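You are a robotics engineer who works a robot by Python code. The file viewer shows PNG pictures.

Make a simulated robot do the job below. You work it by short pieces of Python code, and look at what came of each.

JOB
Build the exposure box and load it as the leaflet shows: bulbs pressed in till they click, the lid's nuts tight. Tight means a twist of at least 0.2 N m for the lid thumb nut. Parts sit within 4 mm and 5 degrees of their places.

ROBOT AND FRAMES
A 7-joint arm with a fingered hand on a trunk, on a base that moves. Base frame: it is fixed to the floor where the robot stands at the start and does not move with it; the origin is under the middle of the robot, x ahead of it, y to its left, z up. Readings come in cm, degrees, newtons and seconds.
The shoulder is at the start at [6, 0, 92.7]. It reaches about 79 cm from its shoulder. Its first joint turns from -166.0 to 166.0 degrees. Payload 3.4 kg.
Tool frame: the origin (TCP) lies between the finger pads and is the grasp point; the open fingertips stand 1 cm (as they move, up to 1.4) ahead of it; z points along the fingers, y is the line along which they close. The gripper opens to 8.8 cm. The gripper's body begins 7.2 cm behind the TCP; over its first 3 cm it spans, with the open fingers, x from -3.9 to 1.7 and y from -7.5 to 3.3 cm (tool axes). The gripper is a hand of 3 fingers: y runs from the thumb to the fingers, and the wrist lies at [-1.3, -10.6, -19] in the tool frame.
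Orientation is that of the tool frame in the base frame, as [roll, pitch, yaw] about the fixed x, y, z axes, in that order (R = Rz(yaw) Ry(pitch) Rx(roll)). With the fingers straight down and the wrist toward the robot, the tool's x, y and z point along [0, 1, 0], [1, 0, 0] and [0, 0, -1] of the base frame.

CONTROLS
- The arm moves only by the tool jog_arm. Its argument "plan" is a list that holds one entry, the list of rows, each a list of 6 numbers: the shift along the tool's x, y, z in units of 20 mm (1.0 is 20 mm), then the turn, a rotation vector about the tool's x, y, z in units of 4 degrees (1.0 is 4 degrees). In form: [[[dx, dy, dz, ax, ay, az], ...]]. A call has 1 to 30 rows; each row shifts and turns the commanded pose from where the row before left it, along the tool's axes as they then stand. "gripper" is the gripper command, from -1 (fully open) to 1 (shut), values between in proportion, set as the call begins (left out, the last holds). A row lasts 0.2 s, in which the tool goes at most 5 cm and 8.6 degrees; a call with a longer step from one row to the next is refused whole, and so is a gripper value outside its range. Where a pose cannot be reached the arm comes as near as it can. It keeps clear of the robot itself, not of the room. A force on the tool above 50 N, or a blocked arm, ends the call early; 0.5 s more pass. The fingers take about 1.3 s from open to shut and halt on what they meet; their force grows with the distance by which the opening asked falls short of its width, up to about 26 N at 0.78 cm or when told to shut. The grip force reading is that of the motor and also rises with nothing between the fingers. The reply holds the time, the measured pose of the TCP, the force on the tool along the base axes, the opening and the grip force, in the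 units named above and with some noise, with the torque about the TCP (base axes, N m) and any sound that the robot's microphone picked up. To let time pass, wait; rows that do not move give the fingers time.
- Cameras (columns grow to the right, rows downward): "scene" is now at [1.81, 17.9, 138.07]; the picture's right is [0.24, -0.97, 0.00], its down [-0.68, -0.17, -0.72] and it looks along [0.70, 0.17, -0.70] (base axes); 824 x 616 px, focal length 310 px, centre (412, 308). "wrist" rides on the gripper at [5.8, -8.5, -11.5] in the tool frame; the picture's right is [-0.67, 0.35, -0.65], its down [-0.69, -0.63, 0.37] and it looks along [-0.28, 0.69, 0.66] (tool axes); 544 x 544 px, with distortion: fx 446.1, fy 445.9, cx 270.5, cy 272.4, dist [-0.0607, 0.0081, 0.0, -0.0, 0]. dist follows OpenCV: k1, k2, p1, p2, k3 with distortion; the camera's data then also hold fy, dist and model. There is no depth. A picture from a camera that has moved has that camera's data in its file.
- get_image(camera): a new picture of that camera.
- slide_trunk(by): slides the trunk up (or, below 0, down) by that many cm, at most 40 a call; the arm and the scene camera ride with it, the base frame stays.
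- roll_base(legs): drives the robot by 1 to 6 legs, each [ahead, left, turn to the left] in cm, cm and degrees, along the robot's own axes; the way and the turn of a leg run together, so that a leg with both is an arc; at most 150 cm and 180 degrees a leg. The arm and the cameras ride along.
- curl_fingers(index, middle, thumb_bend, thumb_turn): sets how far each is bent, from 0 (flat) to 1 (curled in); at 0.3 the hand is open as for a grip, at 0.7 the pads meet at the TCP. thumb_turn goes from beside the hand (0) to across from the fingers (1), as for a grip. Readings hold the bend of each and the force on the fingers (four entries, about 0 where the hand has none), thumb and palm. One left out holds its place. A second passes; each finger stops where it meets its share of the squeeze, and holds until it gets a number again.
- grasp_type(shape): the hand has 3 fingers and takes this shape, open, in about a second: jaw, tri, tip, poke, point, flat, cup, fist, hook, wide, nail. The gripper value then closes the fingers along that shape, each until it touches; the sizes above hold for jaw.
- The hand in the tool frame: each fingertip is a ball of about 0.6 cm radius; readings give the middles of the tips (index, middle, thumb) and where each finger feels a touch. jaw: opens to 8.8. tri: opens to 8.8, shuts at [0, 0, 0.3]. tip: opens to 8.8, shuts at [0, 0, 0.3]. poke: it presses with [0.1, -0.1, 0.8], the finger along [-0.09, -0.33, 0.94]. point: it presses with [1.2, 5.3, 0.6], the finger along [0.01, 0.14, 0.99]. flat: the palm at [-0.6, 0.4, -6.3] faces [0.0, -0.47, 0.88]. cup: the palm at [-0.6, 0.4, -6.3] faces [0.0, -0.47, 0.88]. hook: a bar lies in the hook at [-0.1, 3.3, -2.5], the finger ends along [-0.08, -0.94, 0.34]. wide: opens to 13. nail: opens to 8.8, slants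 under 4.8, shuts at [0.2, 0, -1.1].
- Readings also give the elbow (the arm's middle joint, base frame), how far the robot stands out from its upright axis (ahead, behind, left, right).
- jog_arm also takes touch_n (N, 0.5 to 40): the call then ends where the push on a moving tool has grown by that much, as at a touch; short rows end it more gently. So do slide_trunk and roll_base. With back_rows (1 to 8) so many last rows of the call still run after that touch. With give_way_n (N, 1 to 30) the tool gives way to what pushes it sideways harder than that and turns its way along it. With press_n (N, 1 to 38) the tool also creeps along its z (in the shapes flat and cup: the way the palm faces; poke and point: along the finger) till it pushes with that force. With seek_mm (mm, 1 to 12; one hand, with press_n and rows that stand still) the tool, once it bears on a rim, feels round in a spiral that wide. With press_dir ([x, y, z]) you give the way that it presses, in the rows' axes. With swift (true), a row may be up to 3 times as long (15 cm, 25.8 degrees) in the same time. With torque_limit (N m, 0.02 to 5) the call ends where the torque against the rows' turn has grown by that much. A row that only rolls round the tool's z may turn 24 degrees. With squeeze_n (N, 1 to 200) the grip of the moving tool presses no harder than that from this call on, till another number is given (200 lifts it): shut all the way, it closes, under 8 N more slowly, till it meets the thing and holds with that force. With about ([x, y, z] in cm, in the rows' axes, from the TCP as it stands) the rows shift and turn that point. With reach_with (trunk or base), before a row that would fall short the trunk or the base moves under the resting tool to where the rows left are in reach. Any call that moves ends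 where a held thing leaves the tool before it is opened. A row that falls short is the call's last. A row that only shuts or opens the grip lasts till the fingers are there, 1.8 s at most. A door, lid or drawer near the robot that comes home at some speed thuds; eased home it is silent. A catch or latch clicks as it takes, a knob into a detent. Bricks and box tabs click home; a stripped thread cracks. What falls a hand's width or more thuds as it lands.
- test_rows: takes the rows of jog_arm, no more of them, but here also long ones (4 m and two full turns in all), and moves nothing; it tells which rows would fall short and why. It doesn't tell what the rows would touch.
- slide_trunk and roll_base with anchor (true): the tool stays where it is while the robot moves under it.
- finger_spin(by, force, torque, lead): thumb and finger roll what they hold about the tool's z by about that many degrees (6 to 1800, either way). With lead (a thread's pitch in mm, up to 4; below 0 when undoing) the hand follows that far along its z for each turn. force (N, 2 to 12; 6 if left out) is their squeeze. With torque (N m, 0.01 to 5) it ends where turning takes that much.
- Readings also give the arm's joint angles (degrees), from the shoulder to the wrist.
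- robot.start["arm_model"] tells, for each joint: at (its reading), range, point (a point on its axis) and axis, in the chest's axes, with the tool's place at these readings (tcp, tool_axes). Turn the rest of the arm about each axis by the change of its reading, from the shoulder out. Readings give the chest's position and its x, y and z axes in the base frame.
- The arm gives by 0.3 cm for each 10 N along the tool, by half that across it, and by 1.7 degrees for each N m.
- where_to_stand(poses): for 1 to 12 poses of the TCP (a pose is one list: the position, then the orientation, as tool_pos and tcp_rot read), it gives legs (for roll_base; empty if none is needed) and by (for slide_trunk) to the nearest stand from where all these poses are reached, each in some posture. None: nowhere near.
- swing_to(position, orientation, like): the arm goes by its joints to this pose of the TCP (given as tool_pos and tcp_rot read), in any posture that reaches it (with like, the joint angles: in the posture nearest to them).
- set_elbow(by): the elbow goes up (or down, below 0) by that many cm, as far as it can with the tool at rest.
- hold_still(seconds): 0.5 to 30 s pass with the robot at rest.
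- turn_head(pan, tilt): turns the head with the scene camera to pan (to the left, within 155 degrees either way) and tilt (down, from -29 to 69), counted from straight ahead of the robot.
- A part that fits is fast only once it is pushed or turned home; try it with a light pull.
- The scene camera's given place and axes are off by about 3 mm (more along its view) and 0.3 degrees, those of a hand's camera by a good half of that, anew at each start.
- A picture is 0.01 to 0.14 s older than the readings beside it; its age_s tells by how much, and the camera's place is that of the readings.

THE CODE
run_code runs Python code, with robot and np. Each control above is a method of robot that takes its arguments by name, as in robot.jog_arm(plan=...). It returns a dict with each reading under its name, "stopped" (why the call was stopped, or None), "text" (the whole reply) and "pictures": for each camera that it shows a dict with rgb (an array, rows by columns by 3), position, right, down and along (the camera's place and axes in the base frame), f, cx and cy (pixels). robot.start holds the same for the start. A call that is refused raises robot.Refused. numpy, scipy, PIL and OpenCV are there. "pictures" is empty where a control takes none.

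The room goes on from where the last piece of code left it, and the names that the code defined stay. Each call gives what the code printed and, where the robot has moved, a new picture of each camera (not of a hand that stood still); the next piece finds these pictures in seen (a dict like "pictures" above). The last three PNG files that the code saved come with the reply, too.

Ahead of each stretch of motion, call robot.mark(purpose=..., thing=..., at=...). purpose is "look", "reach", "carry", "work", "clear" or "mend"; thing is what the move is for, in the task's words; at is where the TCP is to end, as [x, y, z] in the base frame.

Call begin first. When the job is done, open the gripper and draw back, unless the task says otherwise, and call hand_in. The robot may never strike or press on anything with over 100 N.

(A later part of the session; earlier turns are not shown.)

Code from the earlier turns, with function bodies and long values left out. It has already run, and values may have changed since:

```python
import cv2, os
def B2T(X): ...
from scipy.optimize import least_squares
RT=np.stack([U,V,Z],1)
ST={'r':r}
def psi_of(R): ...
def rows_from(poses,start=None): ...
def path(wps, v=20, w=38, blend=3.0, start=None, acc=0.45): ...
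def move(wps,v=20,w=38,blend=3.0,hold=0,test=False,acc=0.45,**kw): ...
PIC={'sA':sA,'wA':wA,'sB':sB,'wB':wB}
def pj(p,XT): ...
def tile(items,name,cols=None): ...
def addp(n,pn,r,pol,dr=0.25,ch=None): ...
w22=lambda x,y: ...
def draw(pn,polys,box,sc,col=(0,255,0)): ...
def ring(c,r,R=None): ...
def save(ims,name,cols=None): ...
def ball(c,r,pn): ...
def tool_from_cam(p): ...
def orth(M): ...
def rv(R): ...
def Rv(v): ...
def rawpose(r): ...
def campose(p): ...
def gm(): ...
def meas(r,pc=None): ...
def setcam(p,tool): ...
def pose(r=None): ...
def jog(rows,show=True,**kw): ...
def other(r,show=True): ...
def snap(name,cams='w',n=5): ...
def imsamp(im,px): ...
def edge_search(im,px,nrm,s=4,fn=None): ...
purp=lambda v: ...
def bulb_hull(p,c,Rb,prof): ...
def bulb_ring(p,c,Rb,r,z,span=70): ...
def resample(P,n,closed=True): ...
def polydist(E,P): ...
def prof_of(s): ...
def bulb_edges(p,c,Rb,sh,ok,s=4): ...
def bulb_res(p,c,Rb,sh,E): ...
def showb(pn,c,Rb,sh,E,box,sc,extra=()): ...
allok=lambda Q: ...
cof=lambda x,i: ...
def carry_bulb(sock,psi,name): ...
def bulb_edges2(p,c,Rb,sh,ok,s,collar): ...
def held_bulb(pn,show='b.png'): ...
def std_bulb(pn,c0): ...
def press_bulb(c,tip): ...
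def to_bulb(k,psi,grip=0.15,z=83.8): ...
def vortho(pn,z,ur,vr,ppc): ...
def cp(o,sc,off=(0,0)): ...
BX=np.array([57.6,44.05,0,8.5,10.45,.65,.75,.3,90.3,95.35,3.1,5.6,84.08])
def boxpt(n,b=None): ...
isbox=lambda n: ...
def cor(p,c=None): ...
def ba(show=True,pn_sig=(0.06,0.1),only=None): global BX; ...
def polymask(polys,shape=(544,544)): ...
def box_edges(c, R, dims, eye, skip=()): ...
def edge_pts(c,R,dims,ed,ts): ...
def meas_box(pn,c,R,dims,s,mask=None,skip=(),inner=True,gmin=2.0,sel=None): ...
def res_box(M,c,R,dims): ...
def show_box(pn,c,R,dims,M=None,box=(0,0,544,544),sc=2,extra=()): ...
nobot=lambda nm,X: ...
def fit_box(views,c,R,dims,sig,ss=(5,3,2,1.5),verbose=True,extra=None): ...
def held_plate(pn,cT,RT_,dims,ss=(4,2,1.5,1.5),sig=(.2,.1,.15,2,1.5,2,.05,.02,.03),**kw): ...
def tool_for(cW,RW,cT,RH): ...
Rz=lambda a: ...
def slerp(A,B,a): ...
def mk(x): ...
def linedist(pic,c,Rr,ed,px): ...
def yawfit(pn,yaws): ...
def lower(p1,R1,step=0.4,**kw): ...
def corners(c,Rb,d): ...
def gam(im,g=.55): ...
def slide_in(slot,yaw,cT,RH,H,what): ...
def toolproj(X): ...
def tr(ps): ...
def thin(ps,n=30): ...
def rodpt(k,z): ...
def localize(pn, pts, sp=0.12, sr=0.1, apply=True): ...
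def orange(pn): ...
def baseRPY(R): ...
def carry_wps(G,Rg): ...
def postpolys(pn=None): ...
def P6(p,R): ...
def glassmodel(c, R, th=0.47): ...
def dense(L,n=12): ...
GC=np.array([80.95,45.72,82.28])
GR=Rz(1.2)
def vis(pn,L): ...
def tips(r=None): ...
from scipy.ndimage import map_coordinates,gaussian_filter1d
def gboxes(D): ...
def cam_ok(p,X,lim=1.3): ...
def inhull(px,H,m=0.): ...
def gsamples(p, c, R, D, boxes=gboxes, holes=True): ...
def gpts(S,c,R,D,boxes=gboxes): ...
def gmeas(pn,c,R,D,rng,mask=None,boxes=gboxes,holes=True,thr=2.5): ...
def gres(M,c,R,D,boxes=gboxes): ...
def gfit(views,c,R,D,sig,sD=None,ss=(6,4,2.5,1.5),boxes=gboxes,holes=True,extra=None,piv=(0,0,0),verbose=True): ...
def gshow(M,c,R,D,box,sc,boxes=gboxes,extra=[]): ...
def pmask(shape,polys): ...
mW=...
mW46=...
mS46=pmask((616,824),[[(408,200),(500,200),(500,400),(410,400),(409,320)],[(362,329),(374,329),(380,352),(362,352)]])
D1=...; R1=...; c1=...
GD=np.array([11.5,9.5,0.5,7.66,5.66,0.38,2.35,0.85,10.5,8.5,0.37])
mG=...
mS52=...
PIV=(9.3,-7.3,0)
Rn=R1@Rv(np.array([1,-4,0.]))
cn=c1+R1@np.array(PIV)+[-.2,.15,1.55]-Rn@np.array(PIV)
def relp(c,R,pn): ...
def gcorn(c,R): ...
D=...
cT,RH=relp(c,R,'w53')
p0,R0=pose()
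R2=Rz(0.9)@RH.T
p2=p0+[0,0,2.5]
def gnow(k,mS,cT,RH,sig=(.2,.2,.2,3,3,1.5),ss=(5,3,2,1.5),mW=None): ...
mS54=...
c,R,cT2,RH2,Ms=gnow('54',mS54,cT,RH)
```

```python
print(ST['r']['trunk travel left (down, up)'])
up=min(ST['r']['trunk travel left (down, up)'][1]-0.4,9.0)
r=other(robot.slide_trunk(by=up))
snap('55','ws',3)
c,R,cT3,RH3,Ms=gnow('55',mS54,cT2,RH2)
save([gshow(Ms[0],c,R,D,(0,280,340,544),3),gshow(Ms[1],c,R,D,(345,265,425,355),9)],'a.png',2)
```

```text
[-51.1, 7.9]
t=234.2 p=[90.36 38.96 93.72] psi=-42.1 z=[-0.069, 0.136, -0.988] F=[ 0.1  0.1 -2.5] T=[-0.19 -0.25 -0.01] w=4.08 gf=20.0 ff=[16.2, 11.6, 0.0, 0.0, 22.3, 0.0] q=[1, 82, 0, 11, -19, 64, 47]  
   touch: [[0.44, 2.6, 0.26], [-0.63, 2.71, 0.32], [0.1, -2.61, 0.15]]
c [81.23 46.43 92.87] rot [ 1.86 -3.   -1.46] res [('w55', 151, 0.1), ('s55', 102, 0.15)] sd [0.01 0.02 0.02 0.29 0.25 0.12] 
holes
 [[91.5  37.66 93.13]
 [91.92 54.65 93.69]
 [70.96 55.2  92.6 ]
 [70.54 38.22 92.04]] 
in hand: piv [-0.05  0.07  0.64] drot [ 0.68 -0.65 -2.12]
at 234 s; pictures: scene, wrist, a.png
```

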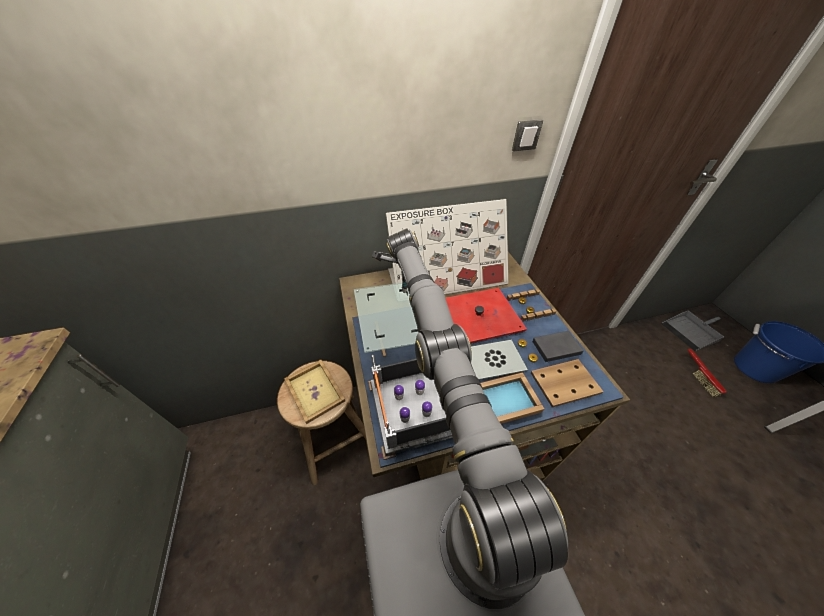

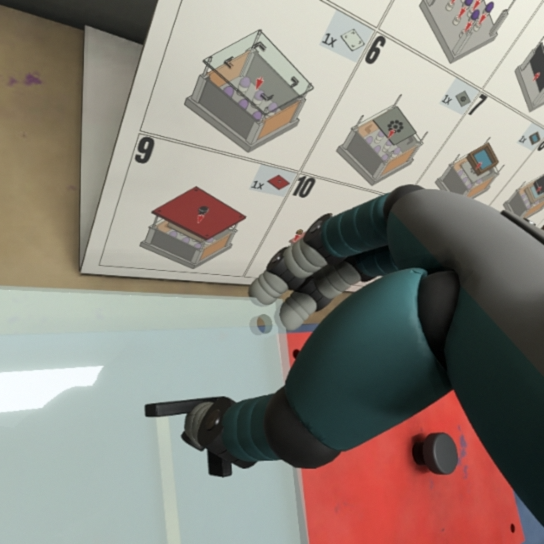

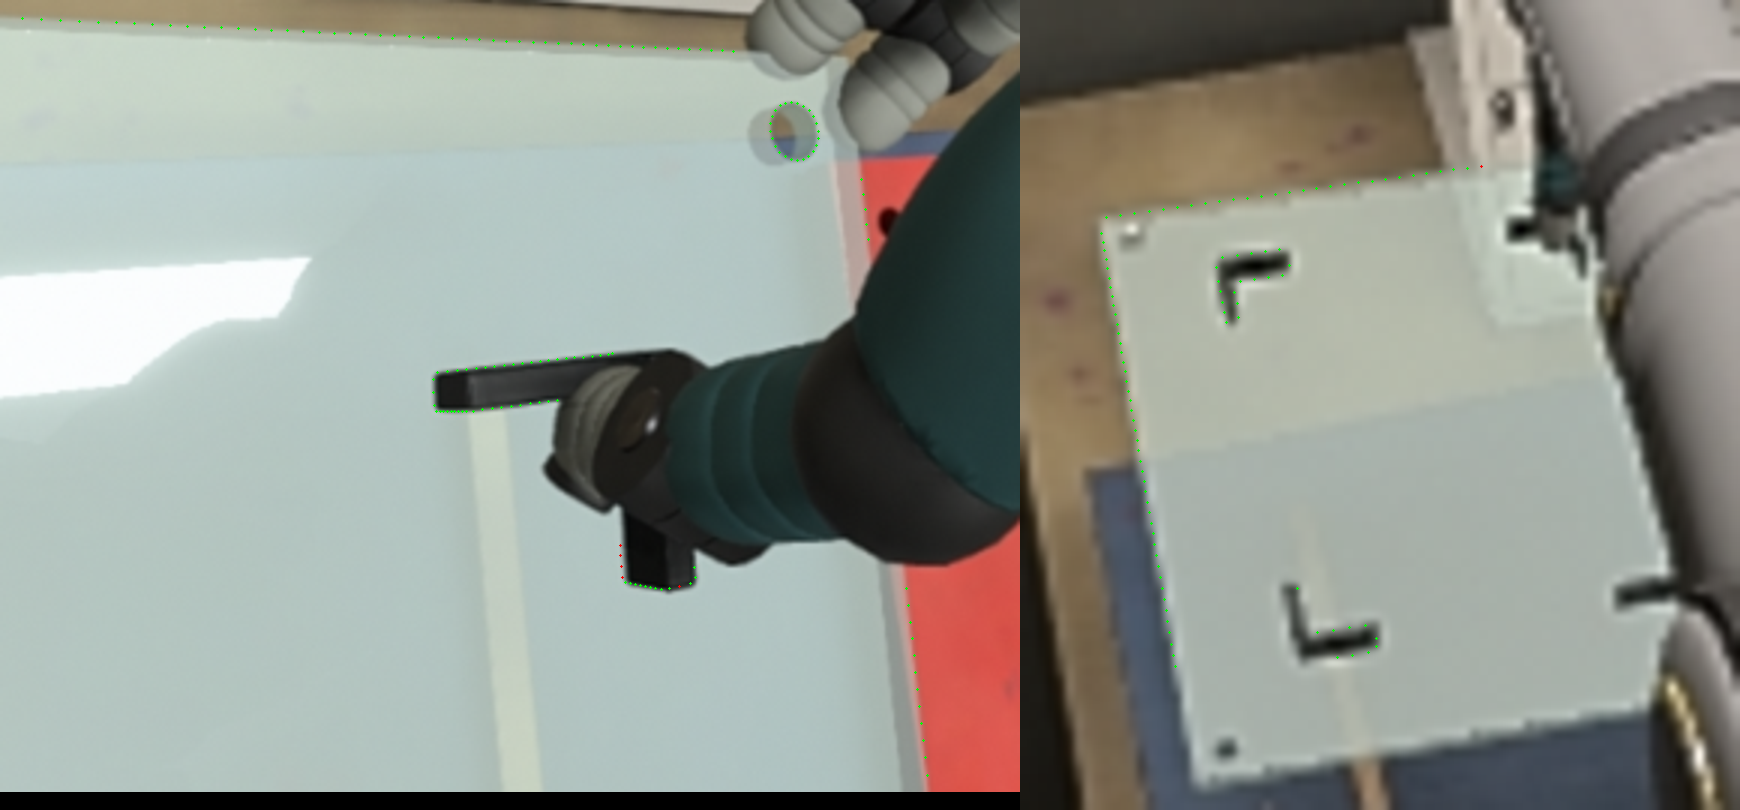

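```python
p0,R0=pose()
RHp=RH3@Rv(np.array([0.68,-0.65,0])*2.5);pivT=cT3+RH3@np.array(PIV);cTp=pivT-RHp@np.array(PIV)
wps=[(np.array([89.3,39.0,95.2]),R0),(np.array([88.2,39.0,100.6]),R0)]
cs=wps[-1][0]+R0@cT3;Rs_=R0@RH3;ce=np.array([BX[0],BX[1],98.4]);Re=Rz(90+BX[2])
for s in np.linspace(0,1,7)[1:]:
    lev=min(1,s*2.2);yaw=-1.46+(90+BX[2]+1.46)*s
    Rg_=Rz(yaw)@Rv(np.array([1.86,-3.0,0])*(1-lev));RHs=RH3@Rv(np.array([0.68,-0.65,0])*2.5*s);cTs=pivT-RHs@np.array(PIV)
    cg=cs+(ce-cs)*s;cg[2]=100.0 if s<0.9 else ce[2]
    wps.append(tool_for(cg,Rg_,cTs,RHs))
for p_,R_ in wps: print(p_,round(psi_of(R_),1),R_[:,2])
ps=path(wps,v=12,w=32,blend=2.5);print(len(ps));t=tr(ps[:30]);print(t)
if t.startswith('every') and len(ps)<=29:
    r=jog(rows_from(ps)+[[0.]*6])
    snap('56','ws',3)
```

```text
[89.3 39.  95.2] -42.0 [-0.07  0.14 -0.99]
[ 88.2  39.  100.6] -42.0 [-0.07  0.14 -0.99]
[ 86.3   41.26 100.8 ] -27.0 [-0.12  0.09 -0.99]
[ 83.62  43.87 100.71] -12.1 [-0.15  0.03 -0.99]
[ 80.12  46.61 100.64] 2.9 [-0.16 -0.03 -0.99]
[ 75.78  49.25 100.64] 18.1 [-0.14 -0.08 -0.99]
[ 70.66  51.58 100.64] 33.3 [-0.11 -0.12 -0.99]
[64.88 53.4  99.04] 48.4 [-0.07 -0.15 -0.99]
20
every row is in reach
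t=239.8 p=[64.91 53.33 99.12] psi=48.4 z=[-0.079, -0.15, -0.985] F=[ 0.2  0.3 -2.8] T=[ 0.27 -0.2   0.02] w=4.06 gf=20.1 ff=[15.6, 12.3, 0.0, 0.0, 24.9, 0.1] q=[37, 18, 48, 117, 6, 29, -47]  
   touch: [[0.47, 2.59, 0.34], [-0.66, 2.6, 0.25], [0.01, -2.59, 0.18]] | joints allow a turn about the tool's z of: [20.0, -150.0]
   est [64.89 53.37 99.15] psi 48.37 innov [ 0.01 -0.04  0.14] [0.17 0.34 0.05]
at 240 s; pictures: scene, wrist
```

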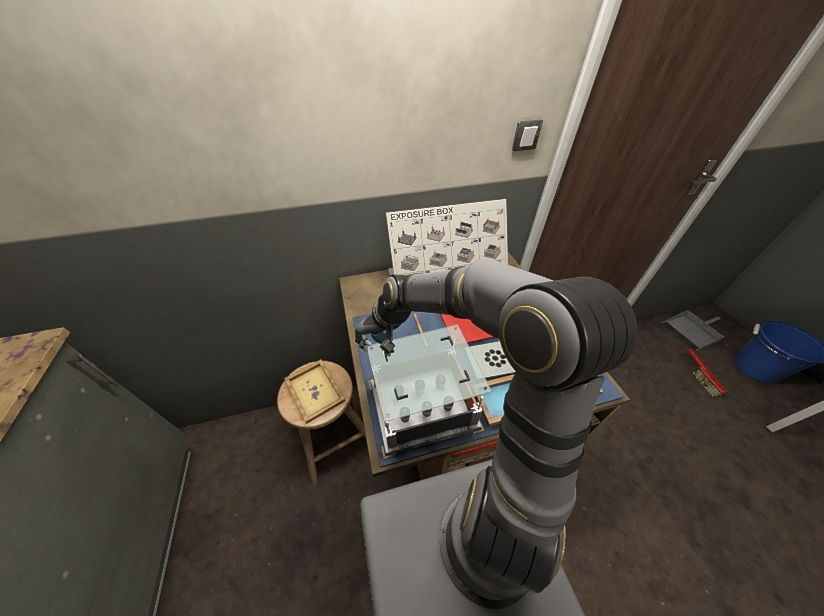

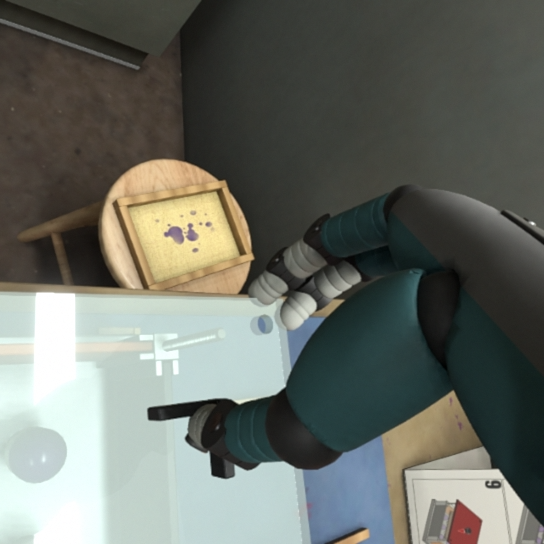

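```python
mS56=pmask((616,824),[[(350,300),(425,300),(425,318),(398,330),(396,356),(378,356),(368,352),(350,350)]])
mG=pmask((544,544),[[(182,440),(190,400),(232,392),(280,385),(300,335),(280,334),(280,300),(244,304),(244,270),(400,170),(544,190),(544,544),(480,544),(440,400),(330,472),(240,466),(212,476),(200,458)]])
c,R,cT4,RH4,Ms=gnow('56',mS56,cTp,RHp,ss=(8,5,3,2,1.5))
print('studs',[rodpt(k,95.42) for k in('BL','FL','FR','BR')])
def studpolys(): return [[rodpt(k,90.06),rodpt(k,95.42)] for k in('BL','FL','FR','BR')]
save([gshow(Ms[0],c,R,GD,(0,270,340,544),3,extra=studpolys()[:1]),gshow(Ms[1],c,R,GD,(355,315,505,445),7,extra=studpolys())],'a.png',2)
tile([('s56',(355,315,505,445),8)],'b.png')
```

```text
c [57.89 43.85 98.48] rot [-0.63  0.07 90.93] res [('w56', 135, 0.1), ('s56', 308, 0.18)] sd [0.01 0.02 0.03 0.18 0.18 0.1 ] 
holes
 [[66.21 54.48 98.45]
 [49.22 54.21 98.34]
 [49.56 33.21 98.51]
 [66.56 33.49 98.61]] 
in hand: piv [-0.15  0.13  0.69] drot [-0.65  0.52  1.15]
studs [array([66.13, 54.51, 95.42]), array([49.11, 54.55, 95.42]), array([49.07, 33.58, 95.42]), array([66.08, 33.54, 95.42])]
at 240 s; pictures: b.png
```

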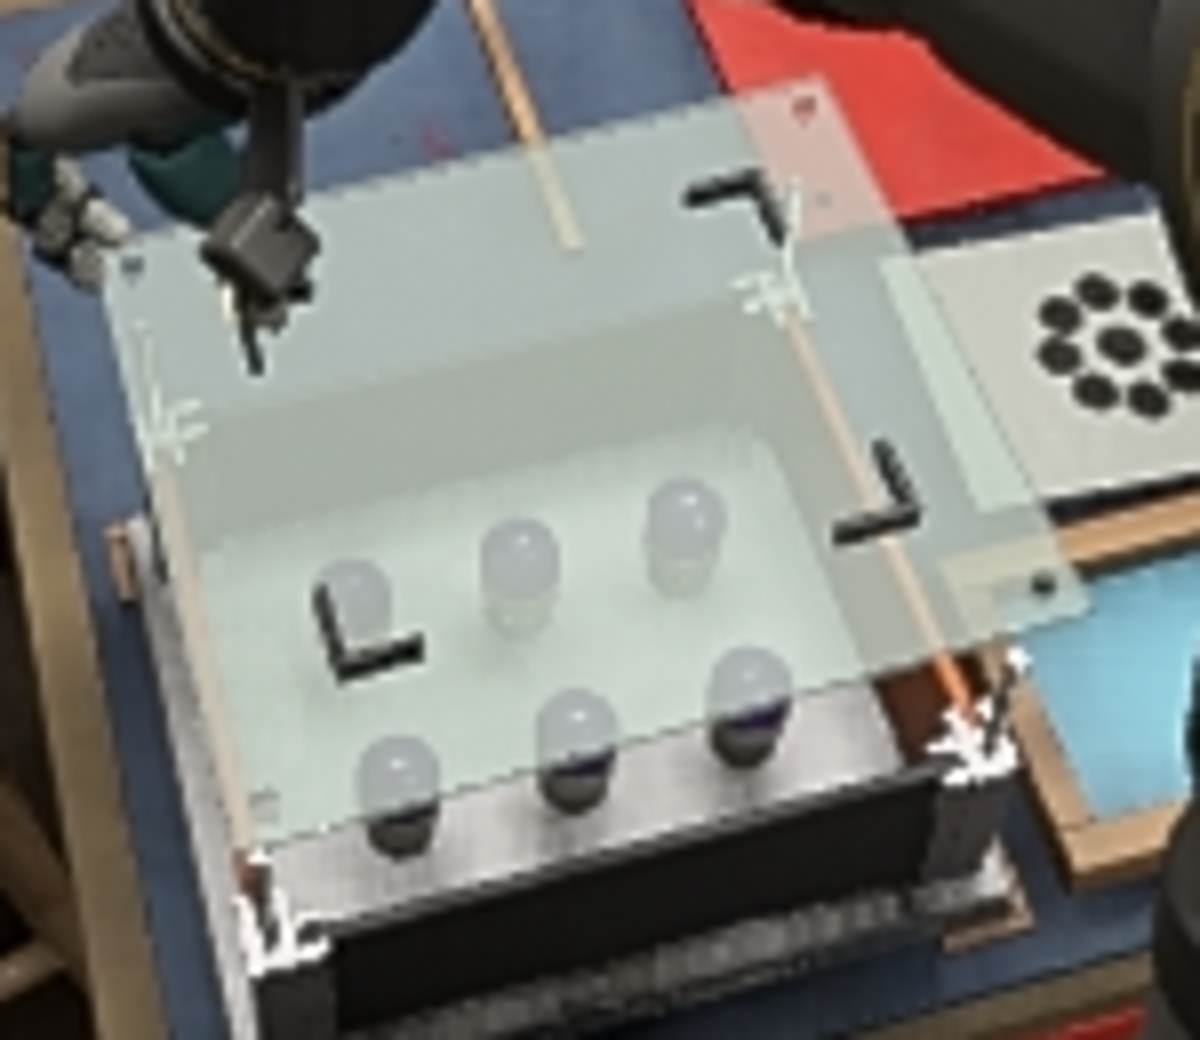

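```python
def studrings(k,r=0.275):
    P=rodpt(k,0)
    return [ring(np.r_[P[:2],z],r) for z in (90.06,95.42-0.15)]+[[np.r_[P[:2],95.42]]]
a=draw('w56',studrings('BL')+postpolys('w56')[:0],(130,300,290,380),8,(255,0,0))
im=PIC['w56']['rgb'][300:380,130:290].astype(float);im=np.clip((im-170)*3,0,255).astype(np.uint8);im=cv2.resize(im,None,fx=8,fy=8,interpolation=cv2.INTER_CUBIC)
save([a,im],'c.png',1)
save([gshow(Ms[0],c,R,GD,(0,270,340,544),3,extra=studpolys()[:1]),gshow(Ms[1],c,R,GD,(355,315,505,445),7,extra=studpolys())],'d.png',2)
```

```text
at 240 s; pictures: c.png
```

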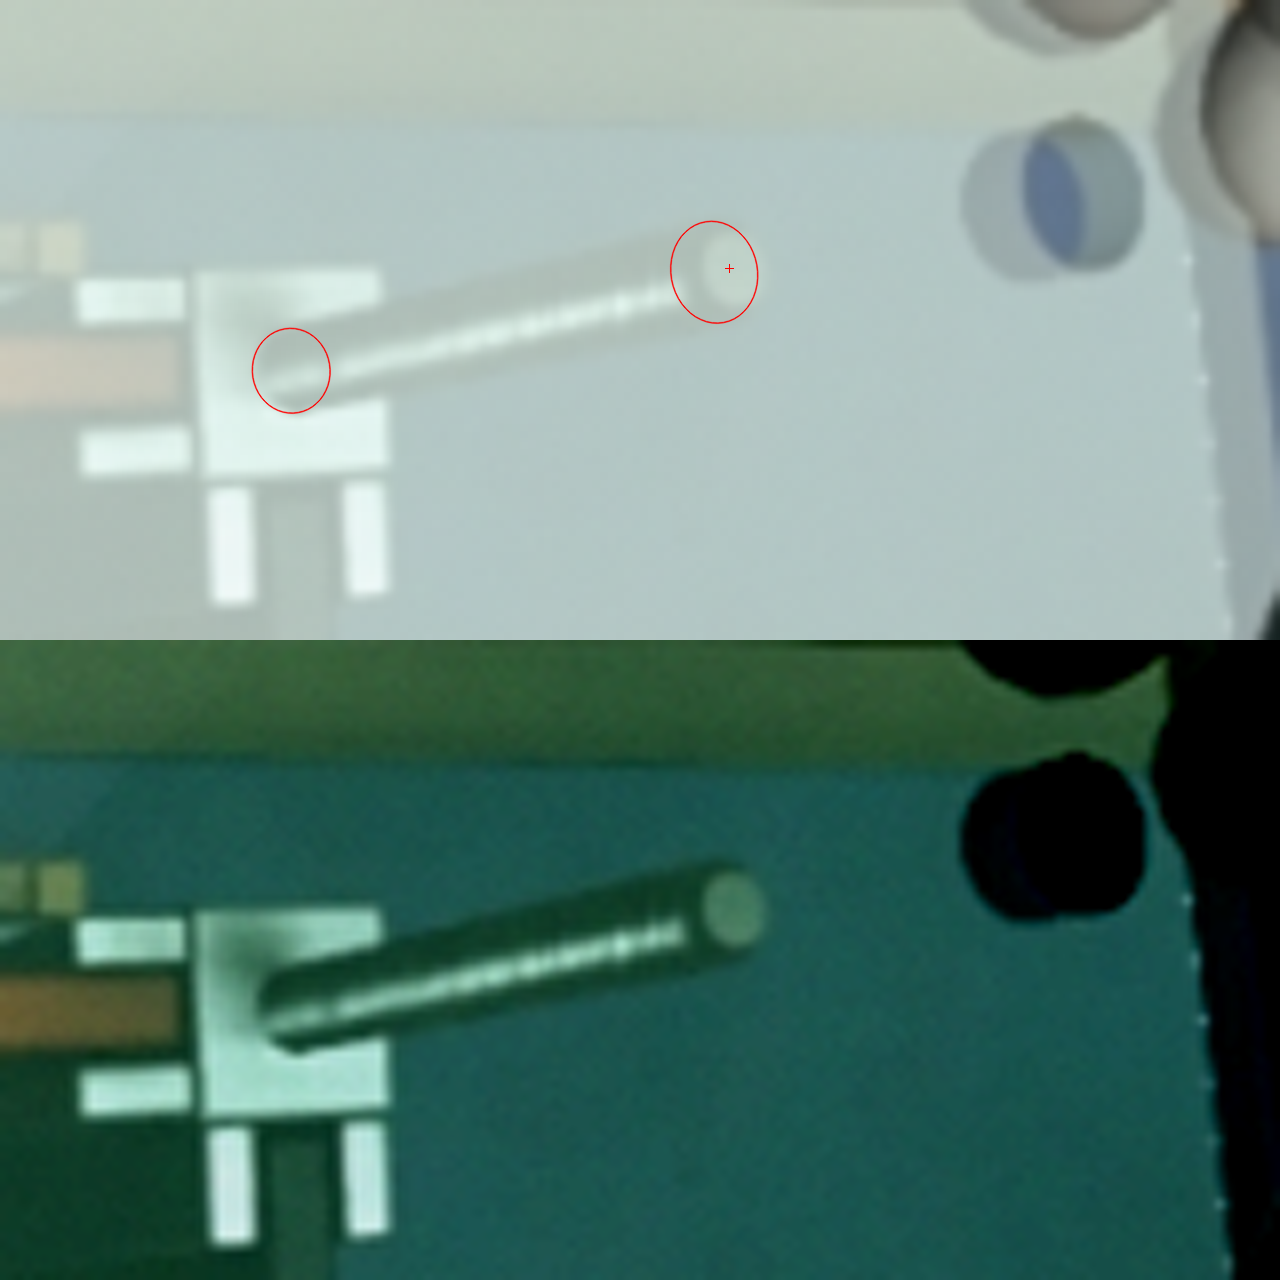

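```python
Re=Rz(90+BX[2])@Rv(np.array([1,1,0])/np.sqrt(2)*0.5)
nearL=np.array([10.5,-8.5,0])
def gtarget(z,cT,RH,Re=Re,off=(0,0,0)):
    hole=rodpt('BL',z)+off+Rz(90+BX[2])@np.array([0.01,0.005,0]);return tool_for(hole-Re@nearL,Re,cT,RH)
pt,Rt=gtarget(96.4,cT4,RH4);print(gcorn(pt+Rt@cT4,Rt@RH4))
r=move([(pt,Rt)],v=3,w=5,hold=1,acc=0.3)
snap('57','ws',3)
c,R,cT5,RH5,Ms=gnow('57',mS56,cT4,RH4,ss=(3,2,1.5))
print(gcorn(c,R)-[rodpt(k,95.42) for k in('BL','FL','FR','BR')])
a=draw('w57',studrings('BL'),(150,295,300,375),6,(255,0,0))
save([a,gshow(Ms[1],c,R,GD,(355,315,505,445),6,extra=[[rodpt(k,95.42)] for k in('BL','FL','FR','BR')])],'c.png',2)
```

```text
[[66.13 54.52 96.4 ]
 [49.13 54.56 96.5 ]
 [49.08 33.56 96.63]
 [66.08 33.52 96.53]]
t=241.1 p=[64.71 53.55 97.24] psi=47.5 z=[-0.091, -0.149, -0.985] F=[-0.4 -0.1 -2.6] T=[ 0.23 -0.19  0.04] w=4.06 gf=19.6 ff=[15.7, 12.4, 0.0, 0.0, 25.0, 0.0] q=[34, 20, 46, 118, 4, 26, -45]  
   touch: [[0.42, 2.61, 0.36], [-0.72, 2.69, 0.31], [0.0, -2.59, 0.14]] | joints allow a turn about the tool's z of: [20.0, -160.0]
   est [64.72 53.47 97.15] psi 47.41 innov [-0.15  0.1   0.09] [ 0.01 -0.1  -0.01]
c [57.58 44.07 96.62] rot [ 0.15  1.04 89.94] res [('w57', 133, 0.14), ('s57', 321, 0.2)] sd [0.01 0.02 0.03 0.19 0.19 0.1 ] 
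holes
 [[66.09 54.56 96.41]
 [49.09 54.58 96.63]
 [49.08 33.58 96.84]
 [66.07 33.56 96.62]] 
in hand: piv [-0.18  0.15  0.71] drot [0.43 0.18 0.06]
[[-0.04  0.05  0.99]
 [-0.02  0.03  1.21]
 [ 0.01 -0.    1.42]
 [-0.01  0.02  1.2 ]]
at 241 s; pictures: scene, wrist, c.png
```

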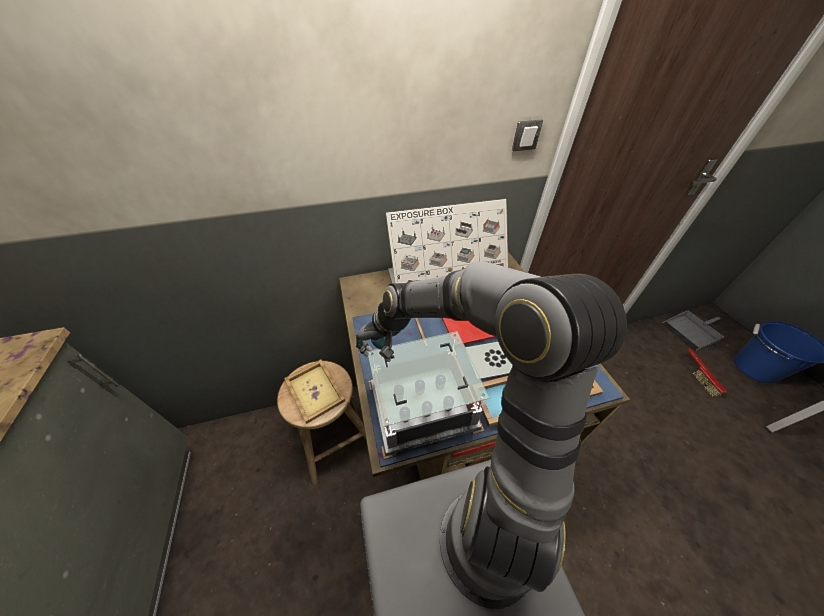

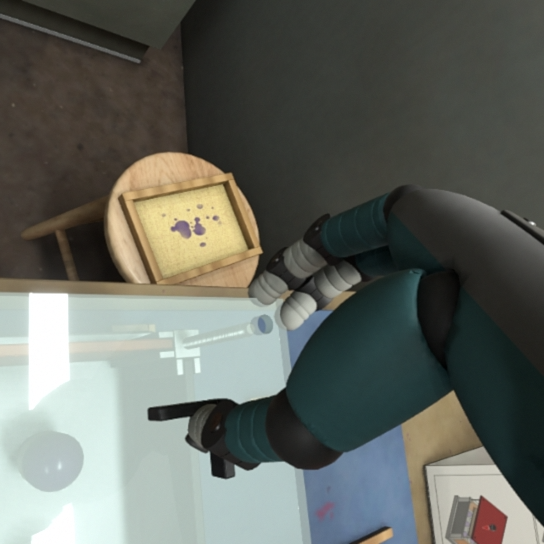

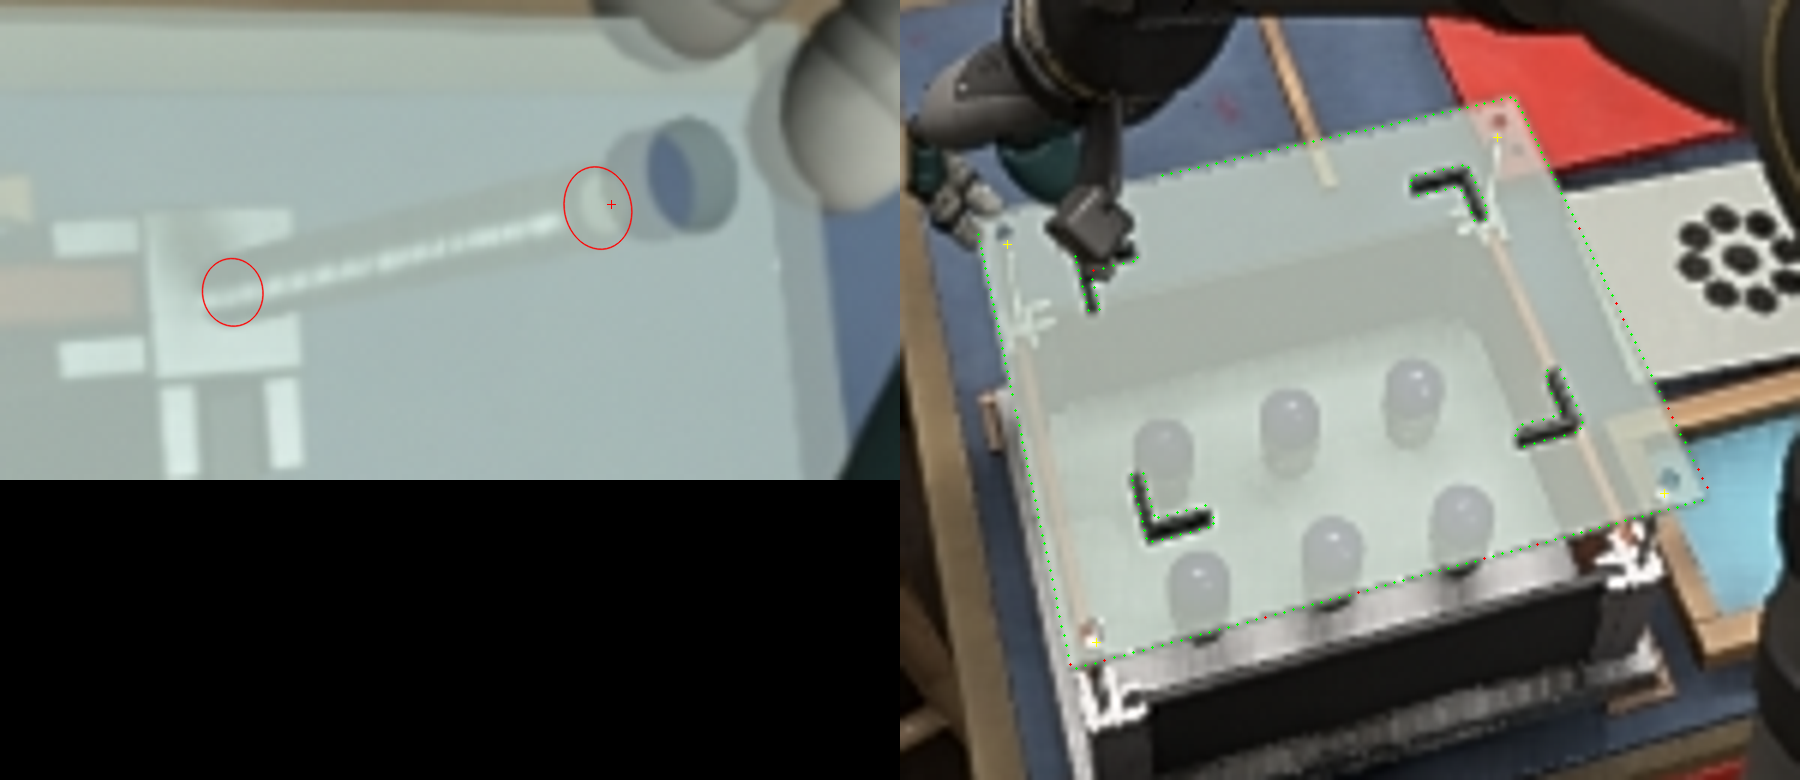

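```python
p0,R0=pose()
r=move([(p0+[0.02,-0.02,-2.2],R0)],v=2.0,acc=0.25,touch_n=2.0)
snap('58','ws',3)
c,R,cT6,RH6,Ms=gnow('58',mS56,cT5,RH5,ss=(4,3,2,1.5))
print(gcorn(c,R)-[rodpt(k,95.42) for k in('BL','FL','FR','BR')])
a=draw('w58',[],(150,285,330,375),5,(255,0,0))
save([a,draw('s58',[],(355,315,505,445),7)],'c.png',2)
```

```text
t=243.0 p=[64.79 53.46 94.9 ] psi=47.5 z=[-0.091, -0.149, -0.985] F=[ 0.5  0.2 -2.6] T=[ 0.25 -0.17  0.01] w=4.06 gf=19.8 ff=[15.6, 12.3, 0.1, 0.0, 25.3, 0.1] q=[32, 24, 43, 118, 2, 22, -44]  
   touch: [[0.39, 2.57, 0.41], [-0.65, 2.71, 0.2], [0.04, -2.6, 0.19]] | joints allow a turn about the tool's z of: [20.0, -160.0]
   est [64.75 53.46 94.94] psi 47.41 innov [ 0.01  0.03 -0.03] [-0.04 -0.08 -0.  ]
c [57.57 44.06 94.29] rot [ 0.34  0.28 89.88] res [('w58', 128, 0.13), ('s58', 322, 0.21)] sd [0.01 0.02 0.03 0.21 0.2  0.1 ] 
holes
 [[66.09 54.55 94.24]
 [49.09 54.58 94.36]
 [49.05 33.58 94.34]
 [66.05 33.55 94.23]] 
in hand: piv [-0.16  0.13  0.69] drot [-0.33 -0.61 -0.07]
[[-0.04  0.04 -1.18]
 [-0.02  0.04 -1.06]
 [-0.02  0.   -1.08]
 [-0.03  0.01 -1.19]]
at 243 s; pictures: scene, wrist, c.png
```

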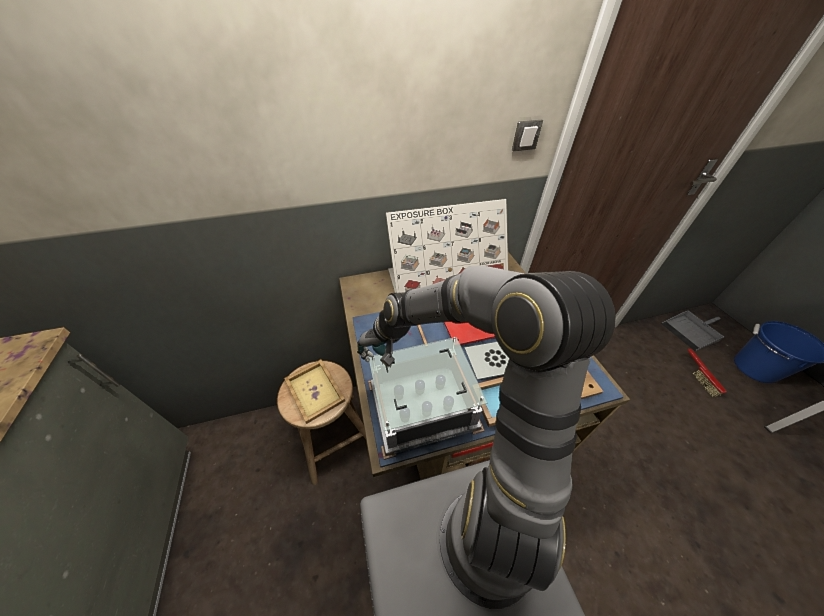

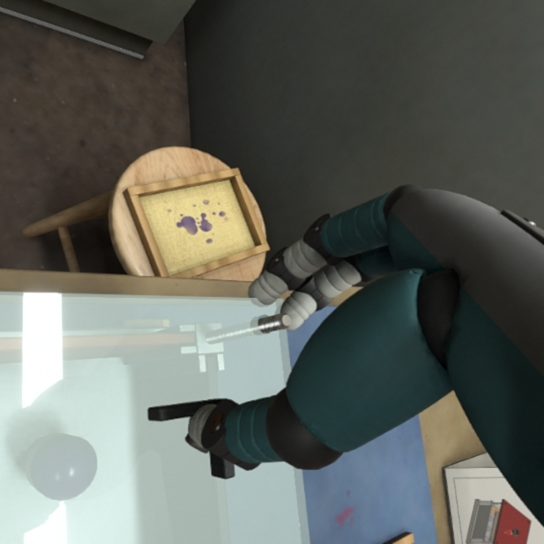

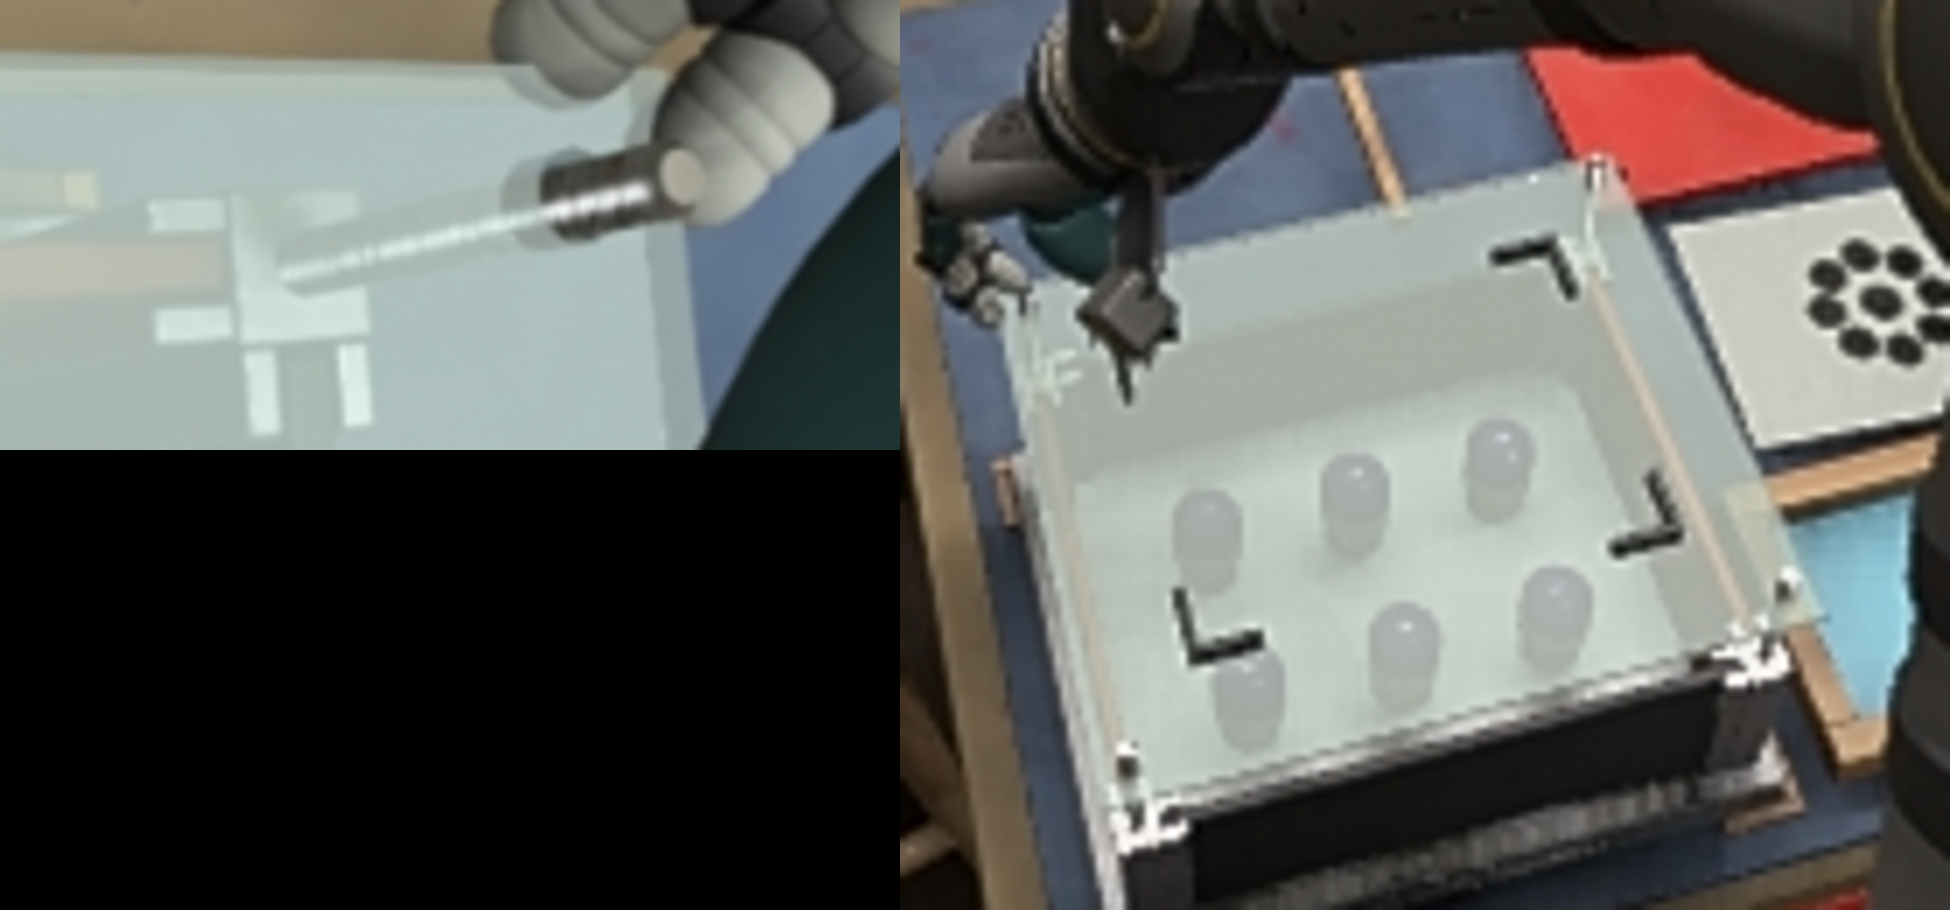

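```python
p0,R0=pose()
r=move([(p0+[0.01,-0.01,-3.95],R0)],v=2.4,acc=0.3,touch_n=4.0)
snap('59','ws',3)
c,R,cT7,RH7,Ms=gnow('59',mS56,cT6,RH6,ss=(4,3,2,1.5))
a=draw('w59',[],(150,285,330,375),5,(255,0,0))
save([a,draw('s59',[],(355,325,505,455),7)],'c.png',2)
```

```text
t=245.8 p=[64.68 53.38 91.36] psi=47.5 z=[-0.09, -0.148, -0.985] F=[ 0.4 -0.6 -2.2] T=[ 0.24 -0.18  0.02] w=4.06 gf=19.2 ff=[15.6, 12.5, 0.0, 0.0, 25.4, 0.1] q=[28, 29, 39, 119, -2, 16, -43] 
   STOP: stopped in row 10: the force on the tool changed by as much as was asked; the commanded pose now lies on the row's line, as far along as the tool got 
   touch: [[0.41, 2.59, 0.35], [-0.73, 2.67, 0.3], [-0.03, -2.58, 0.16]] | joints allow a turn about the tool's z of: [20.0, -170.0] | stopped in row 10: the force on the tool changed by as much as was asked; the commanded pose now lies on the row's line, as far along as the tool got
   est [64.72 53.41 91.31] psi 47.44 innov [-0.04 -0.05  0.31] [-0.09 -0.01 -0.02]
c [57.56 44.01 90.58] rot [ 0.64 -0.1  89.92] res [('w59', 131, 0.14), ('s59', 318, 0.13)] sd [0.01 0.02 0.03 0.18 0.21 0.11] 
holes
 [[66.07 54.49 90.62]
 [49.07 54.52 90.72]
 [49.04 33.52 90.54]
 [66.04 33.5  90.44]] 
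in hand: piv [-0.16  0.14  0.69] drot [ 0.01 -0.38  0.01]
at 246 s; pictures: scene, wrist, c.png
```

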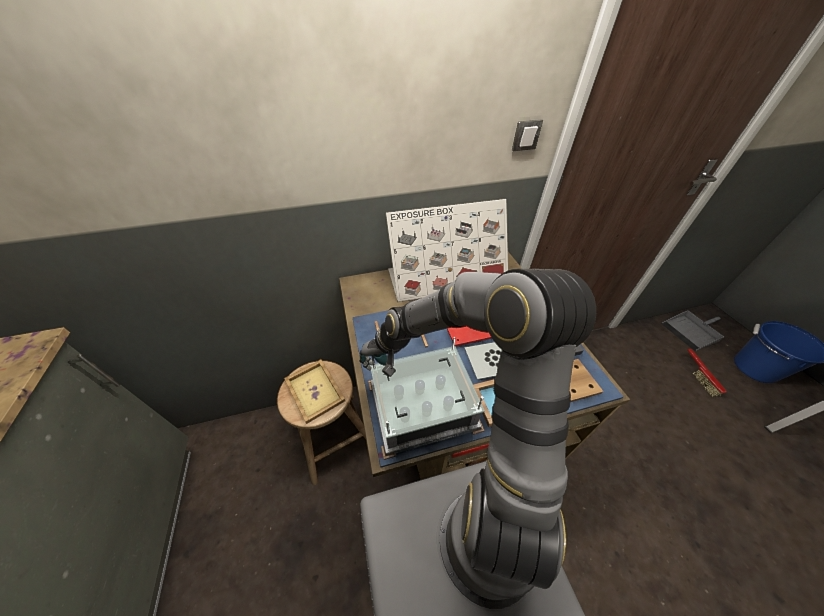

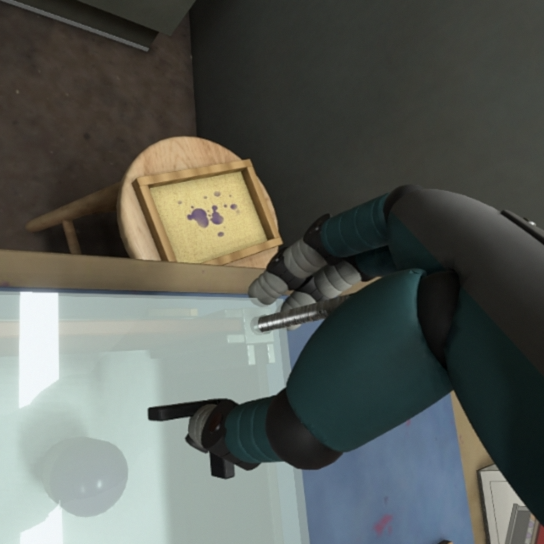

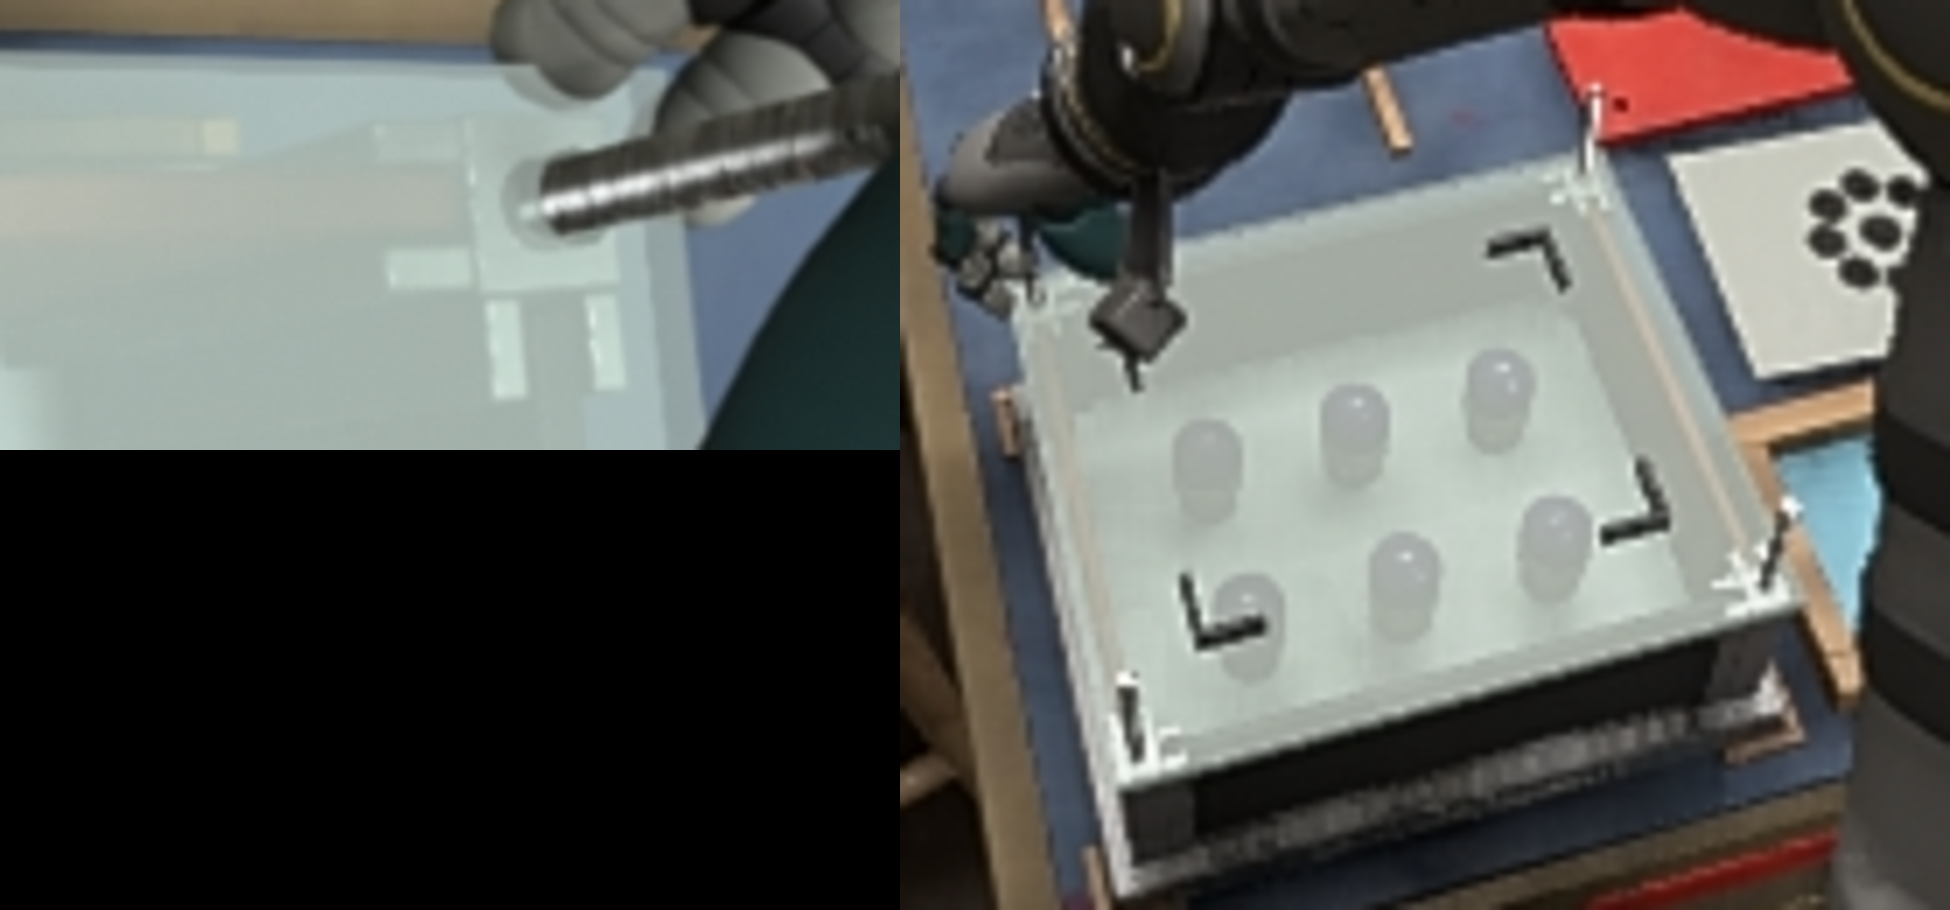

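```python
save([PIC[k]['rgb'] for k in ['w2','w3','w8','w10','w33','w12','w14','w19','w29']],'a.png',3)
tile([('s46',(455,255,625,415),6),('s55',(455,275,625,435),6)],'b.png')
```

```text
at 246 s; pictures: a.png
```

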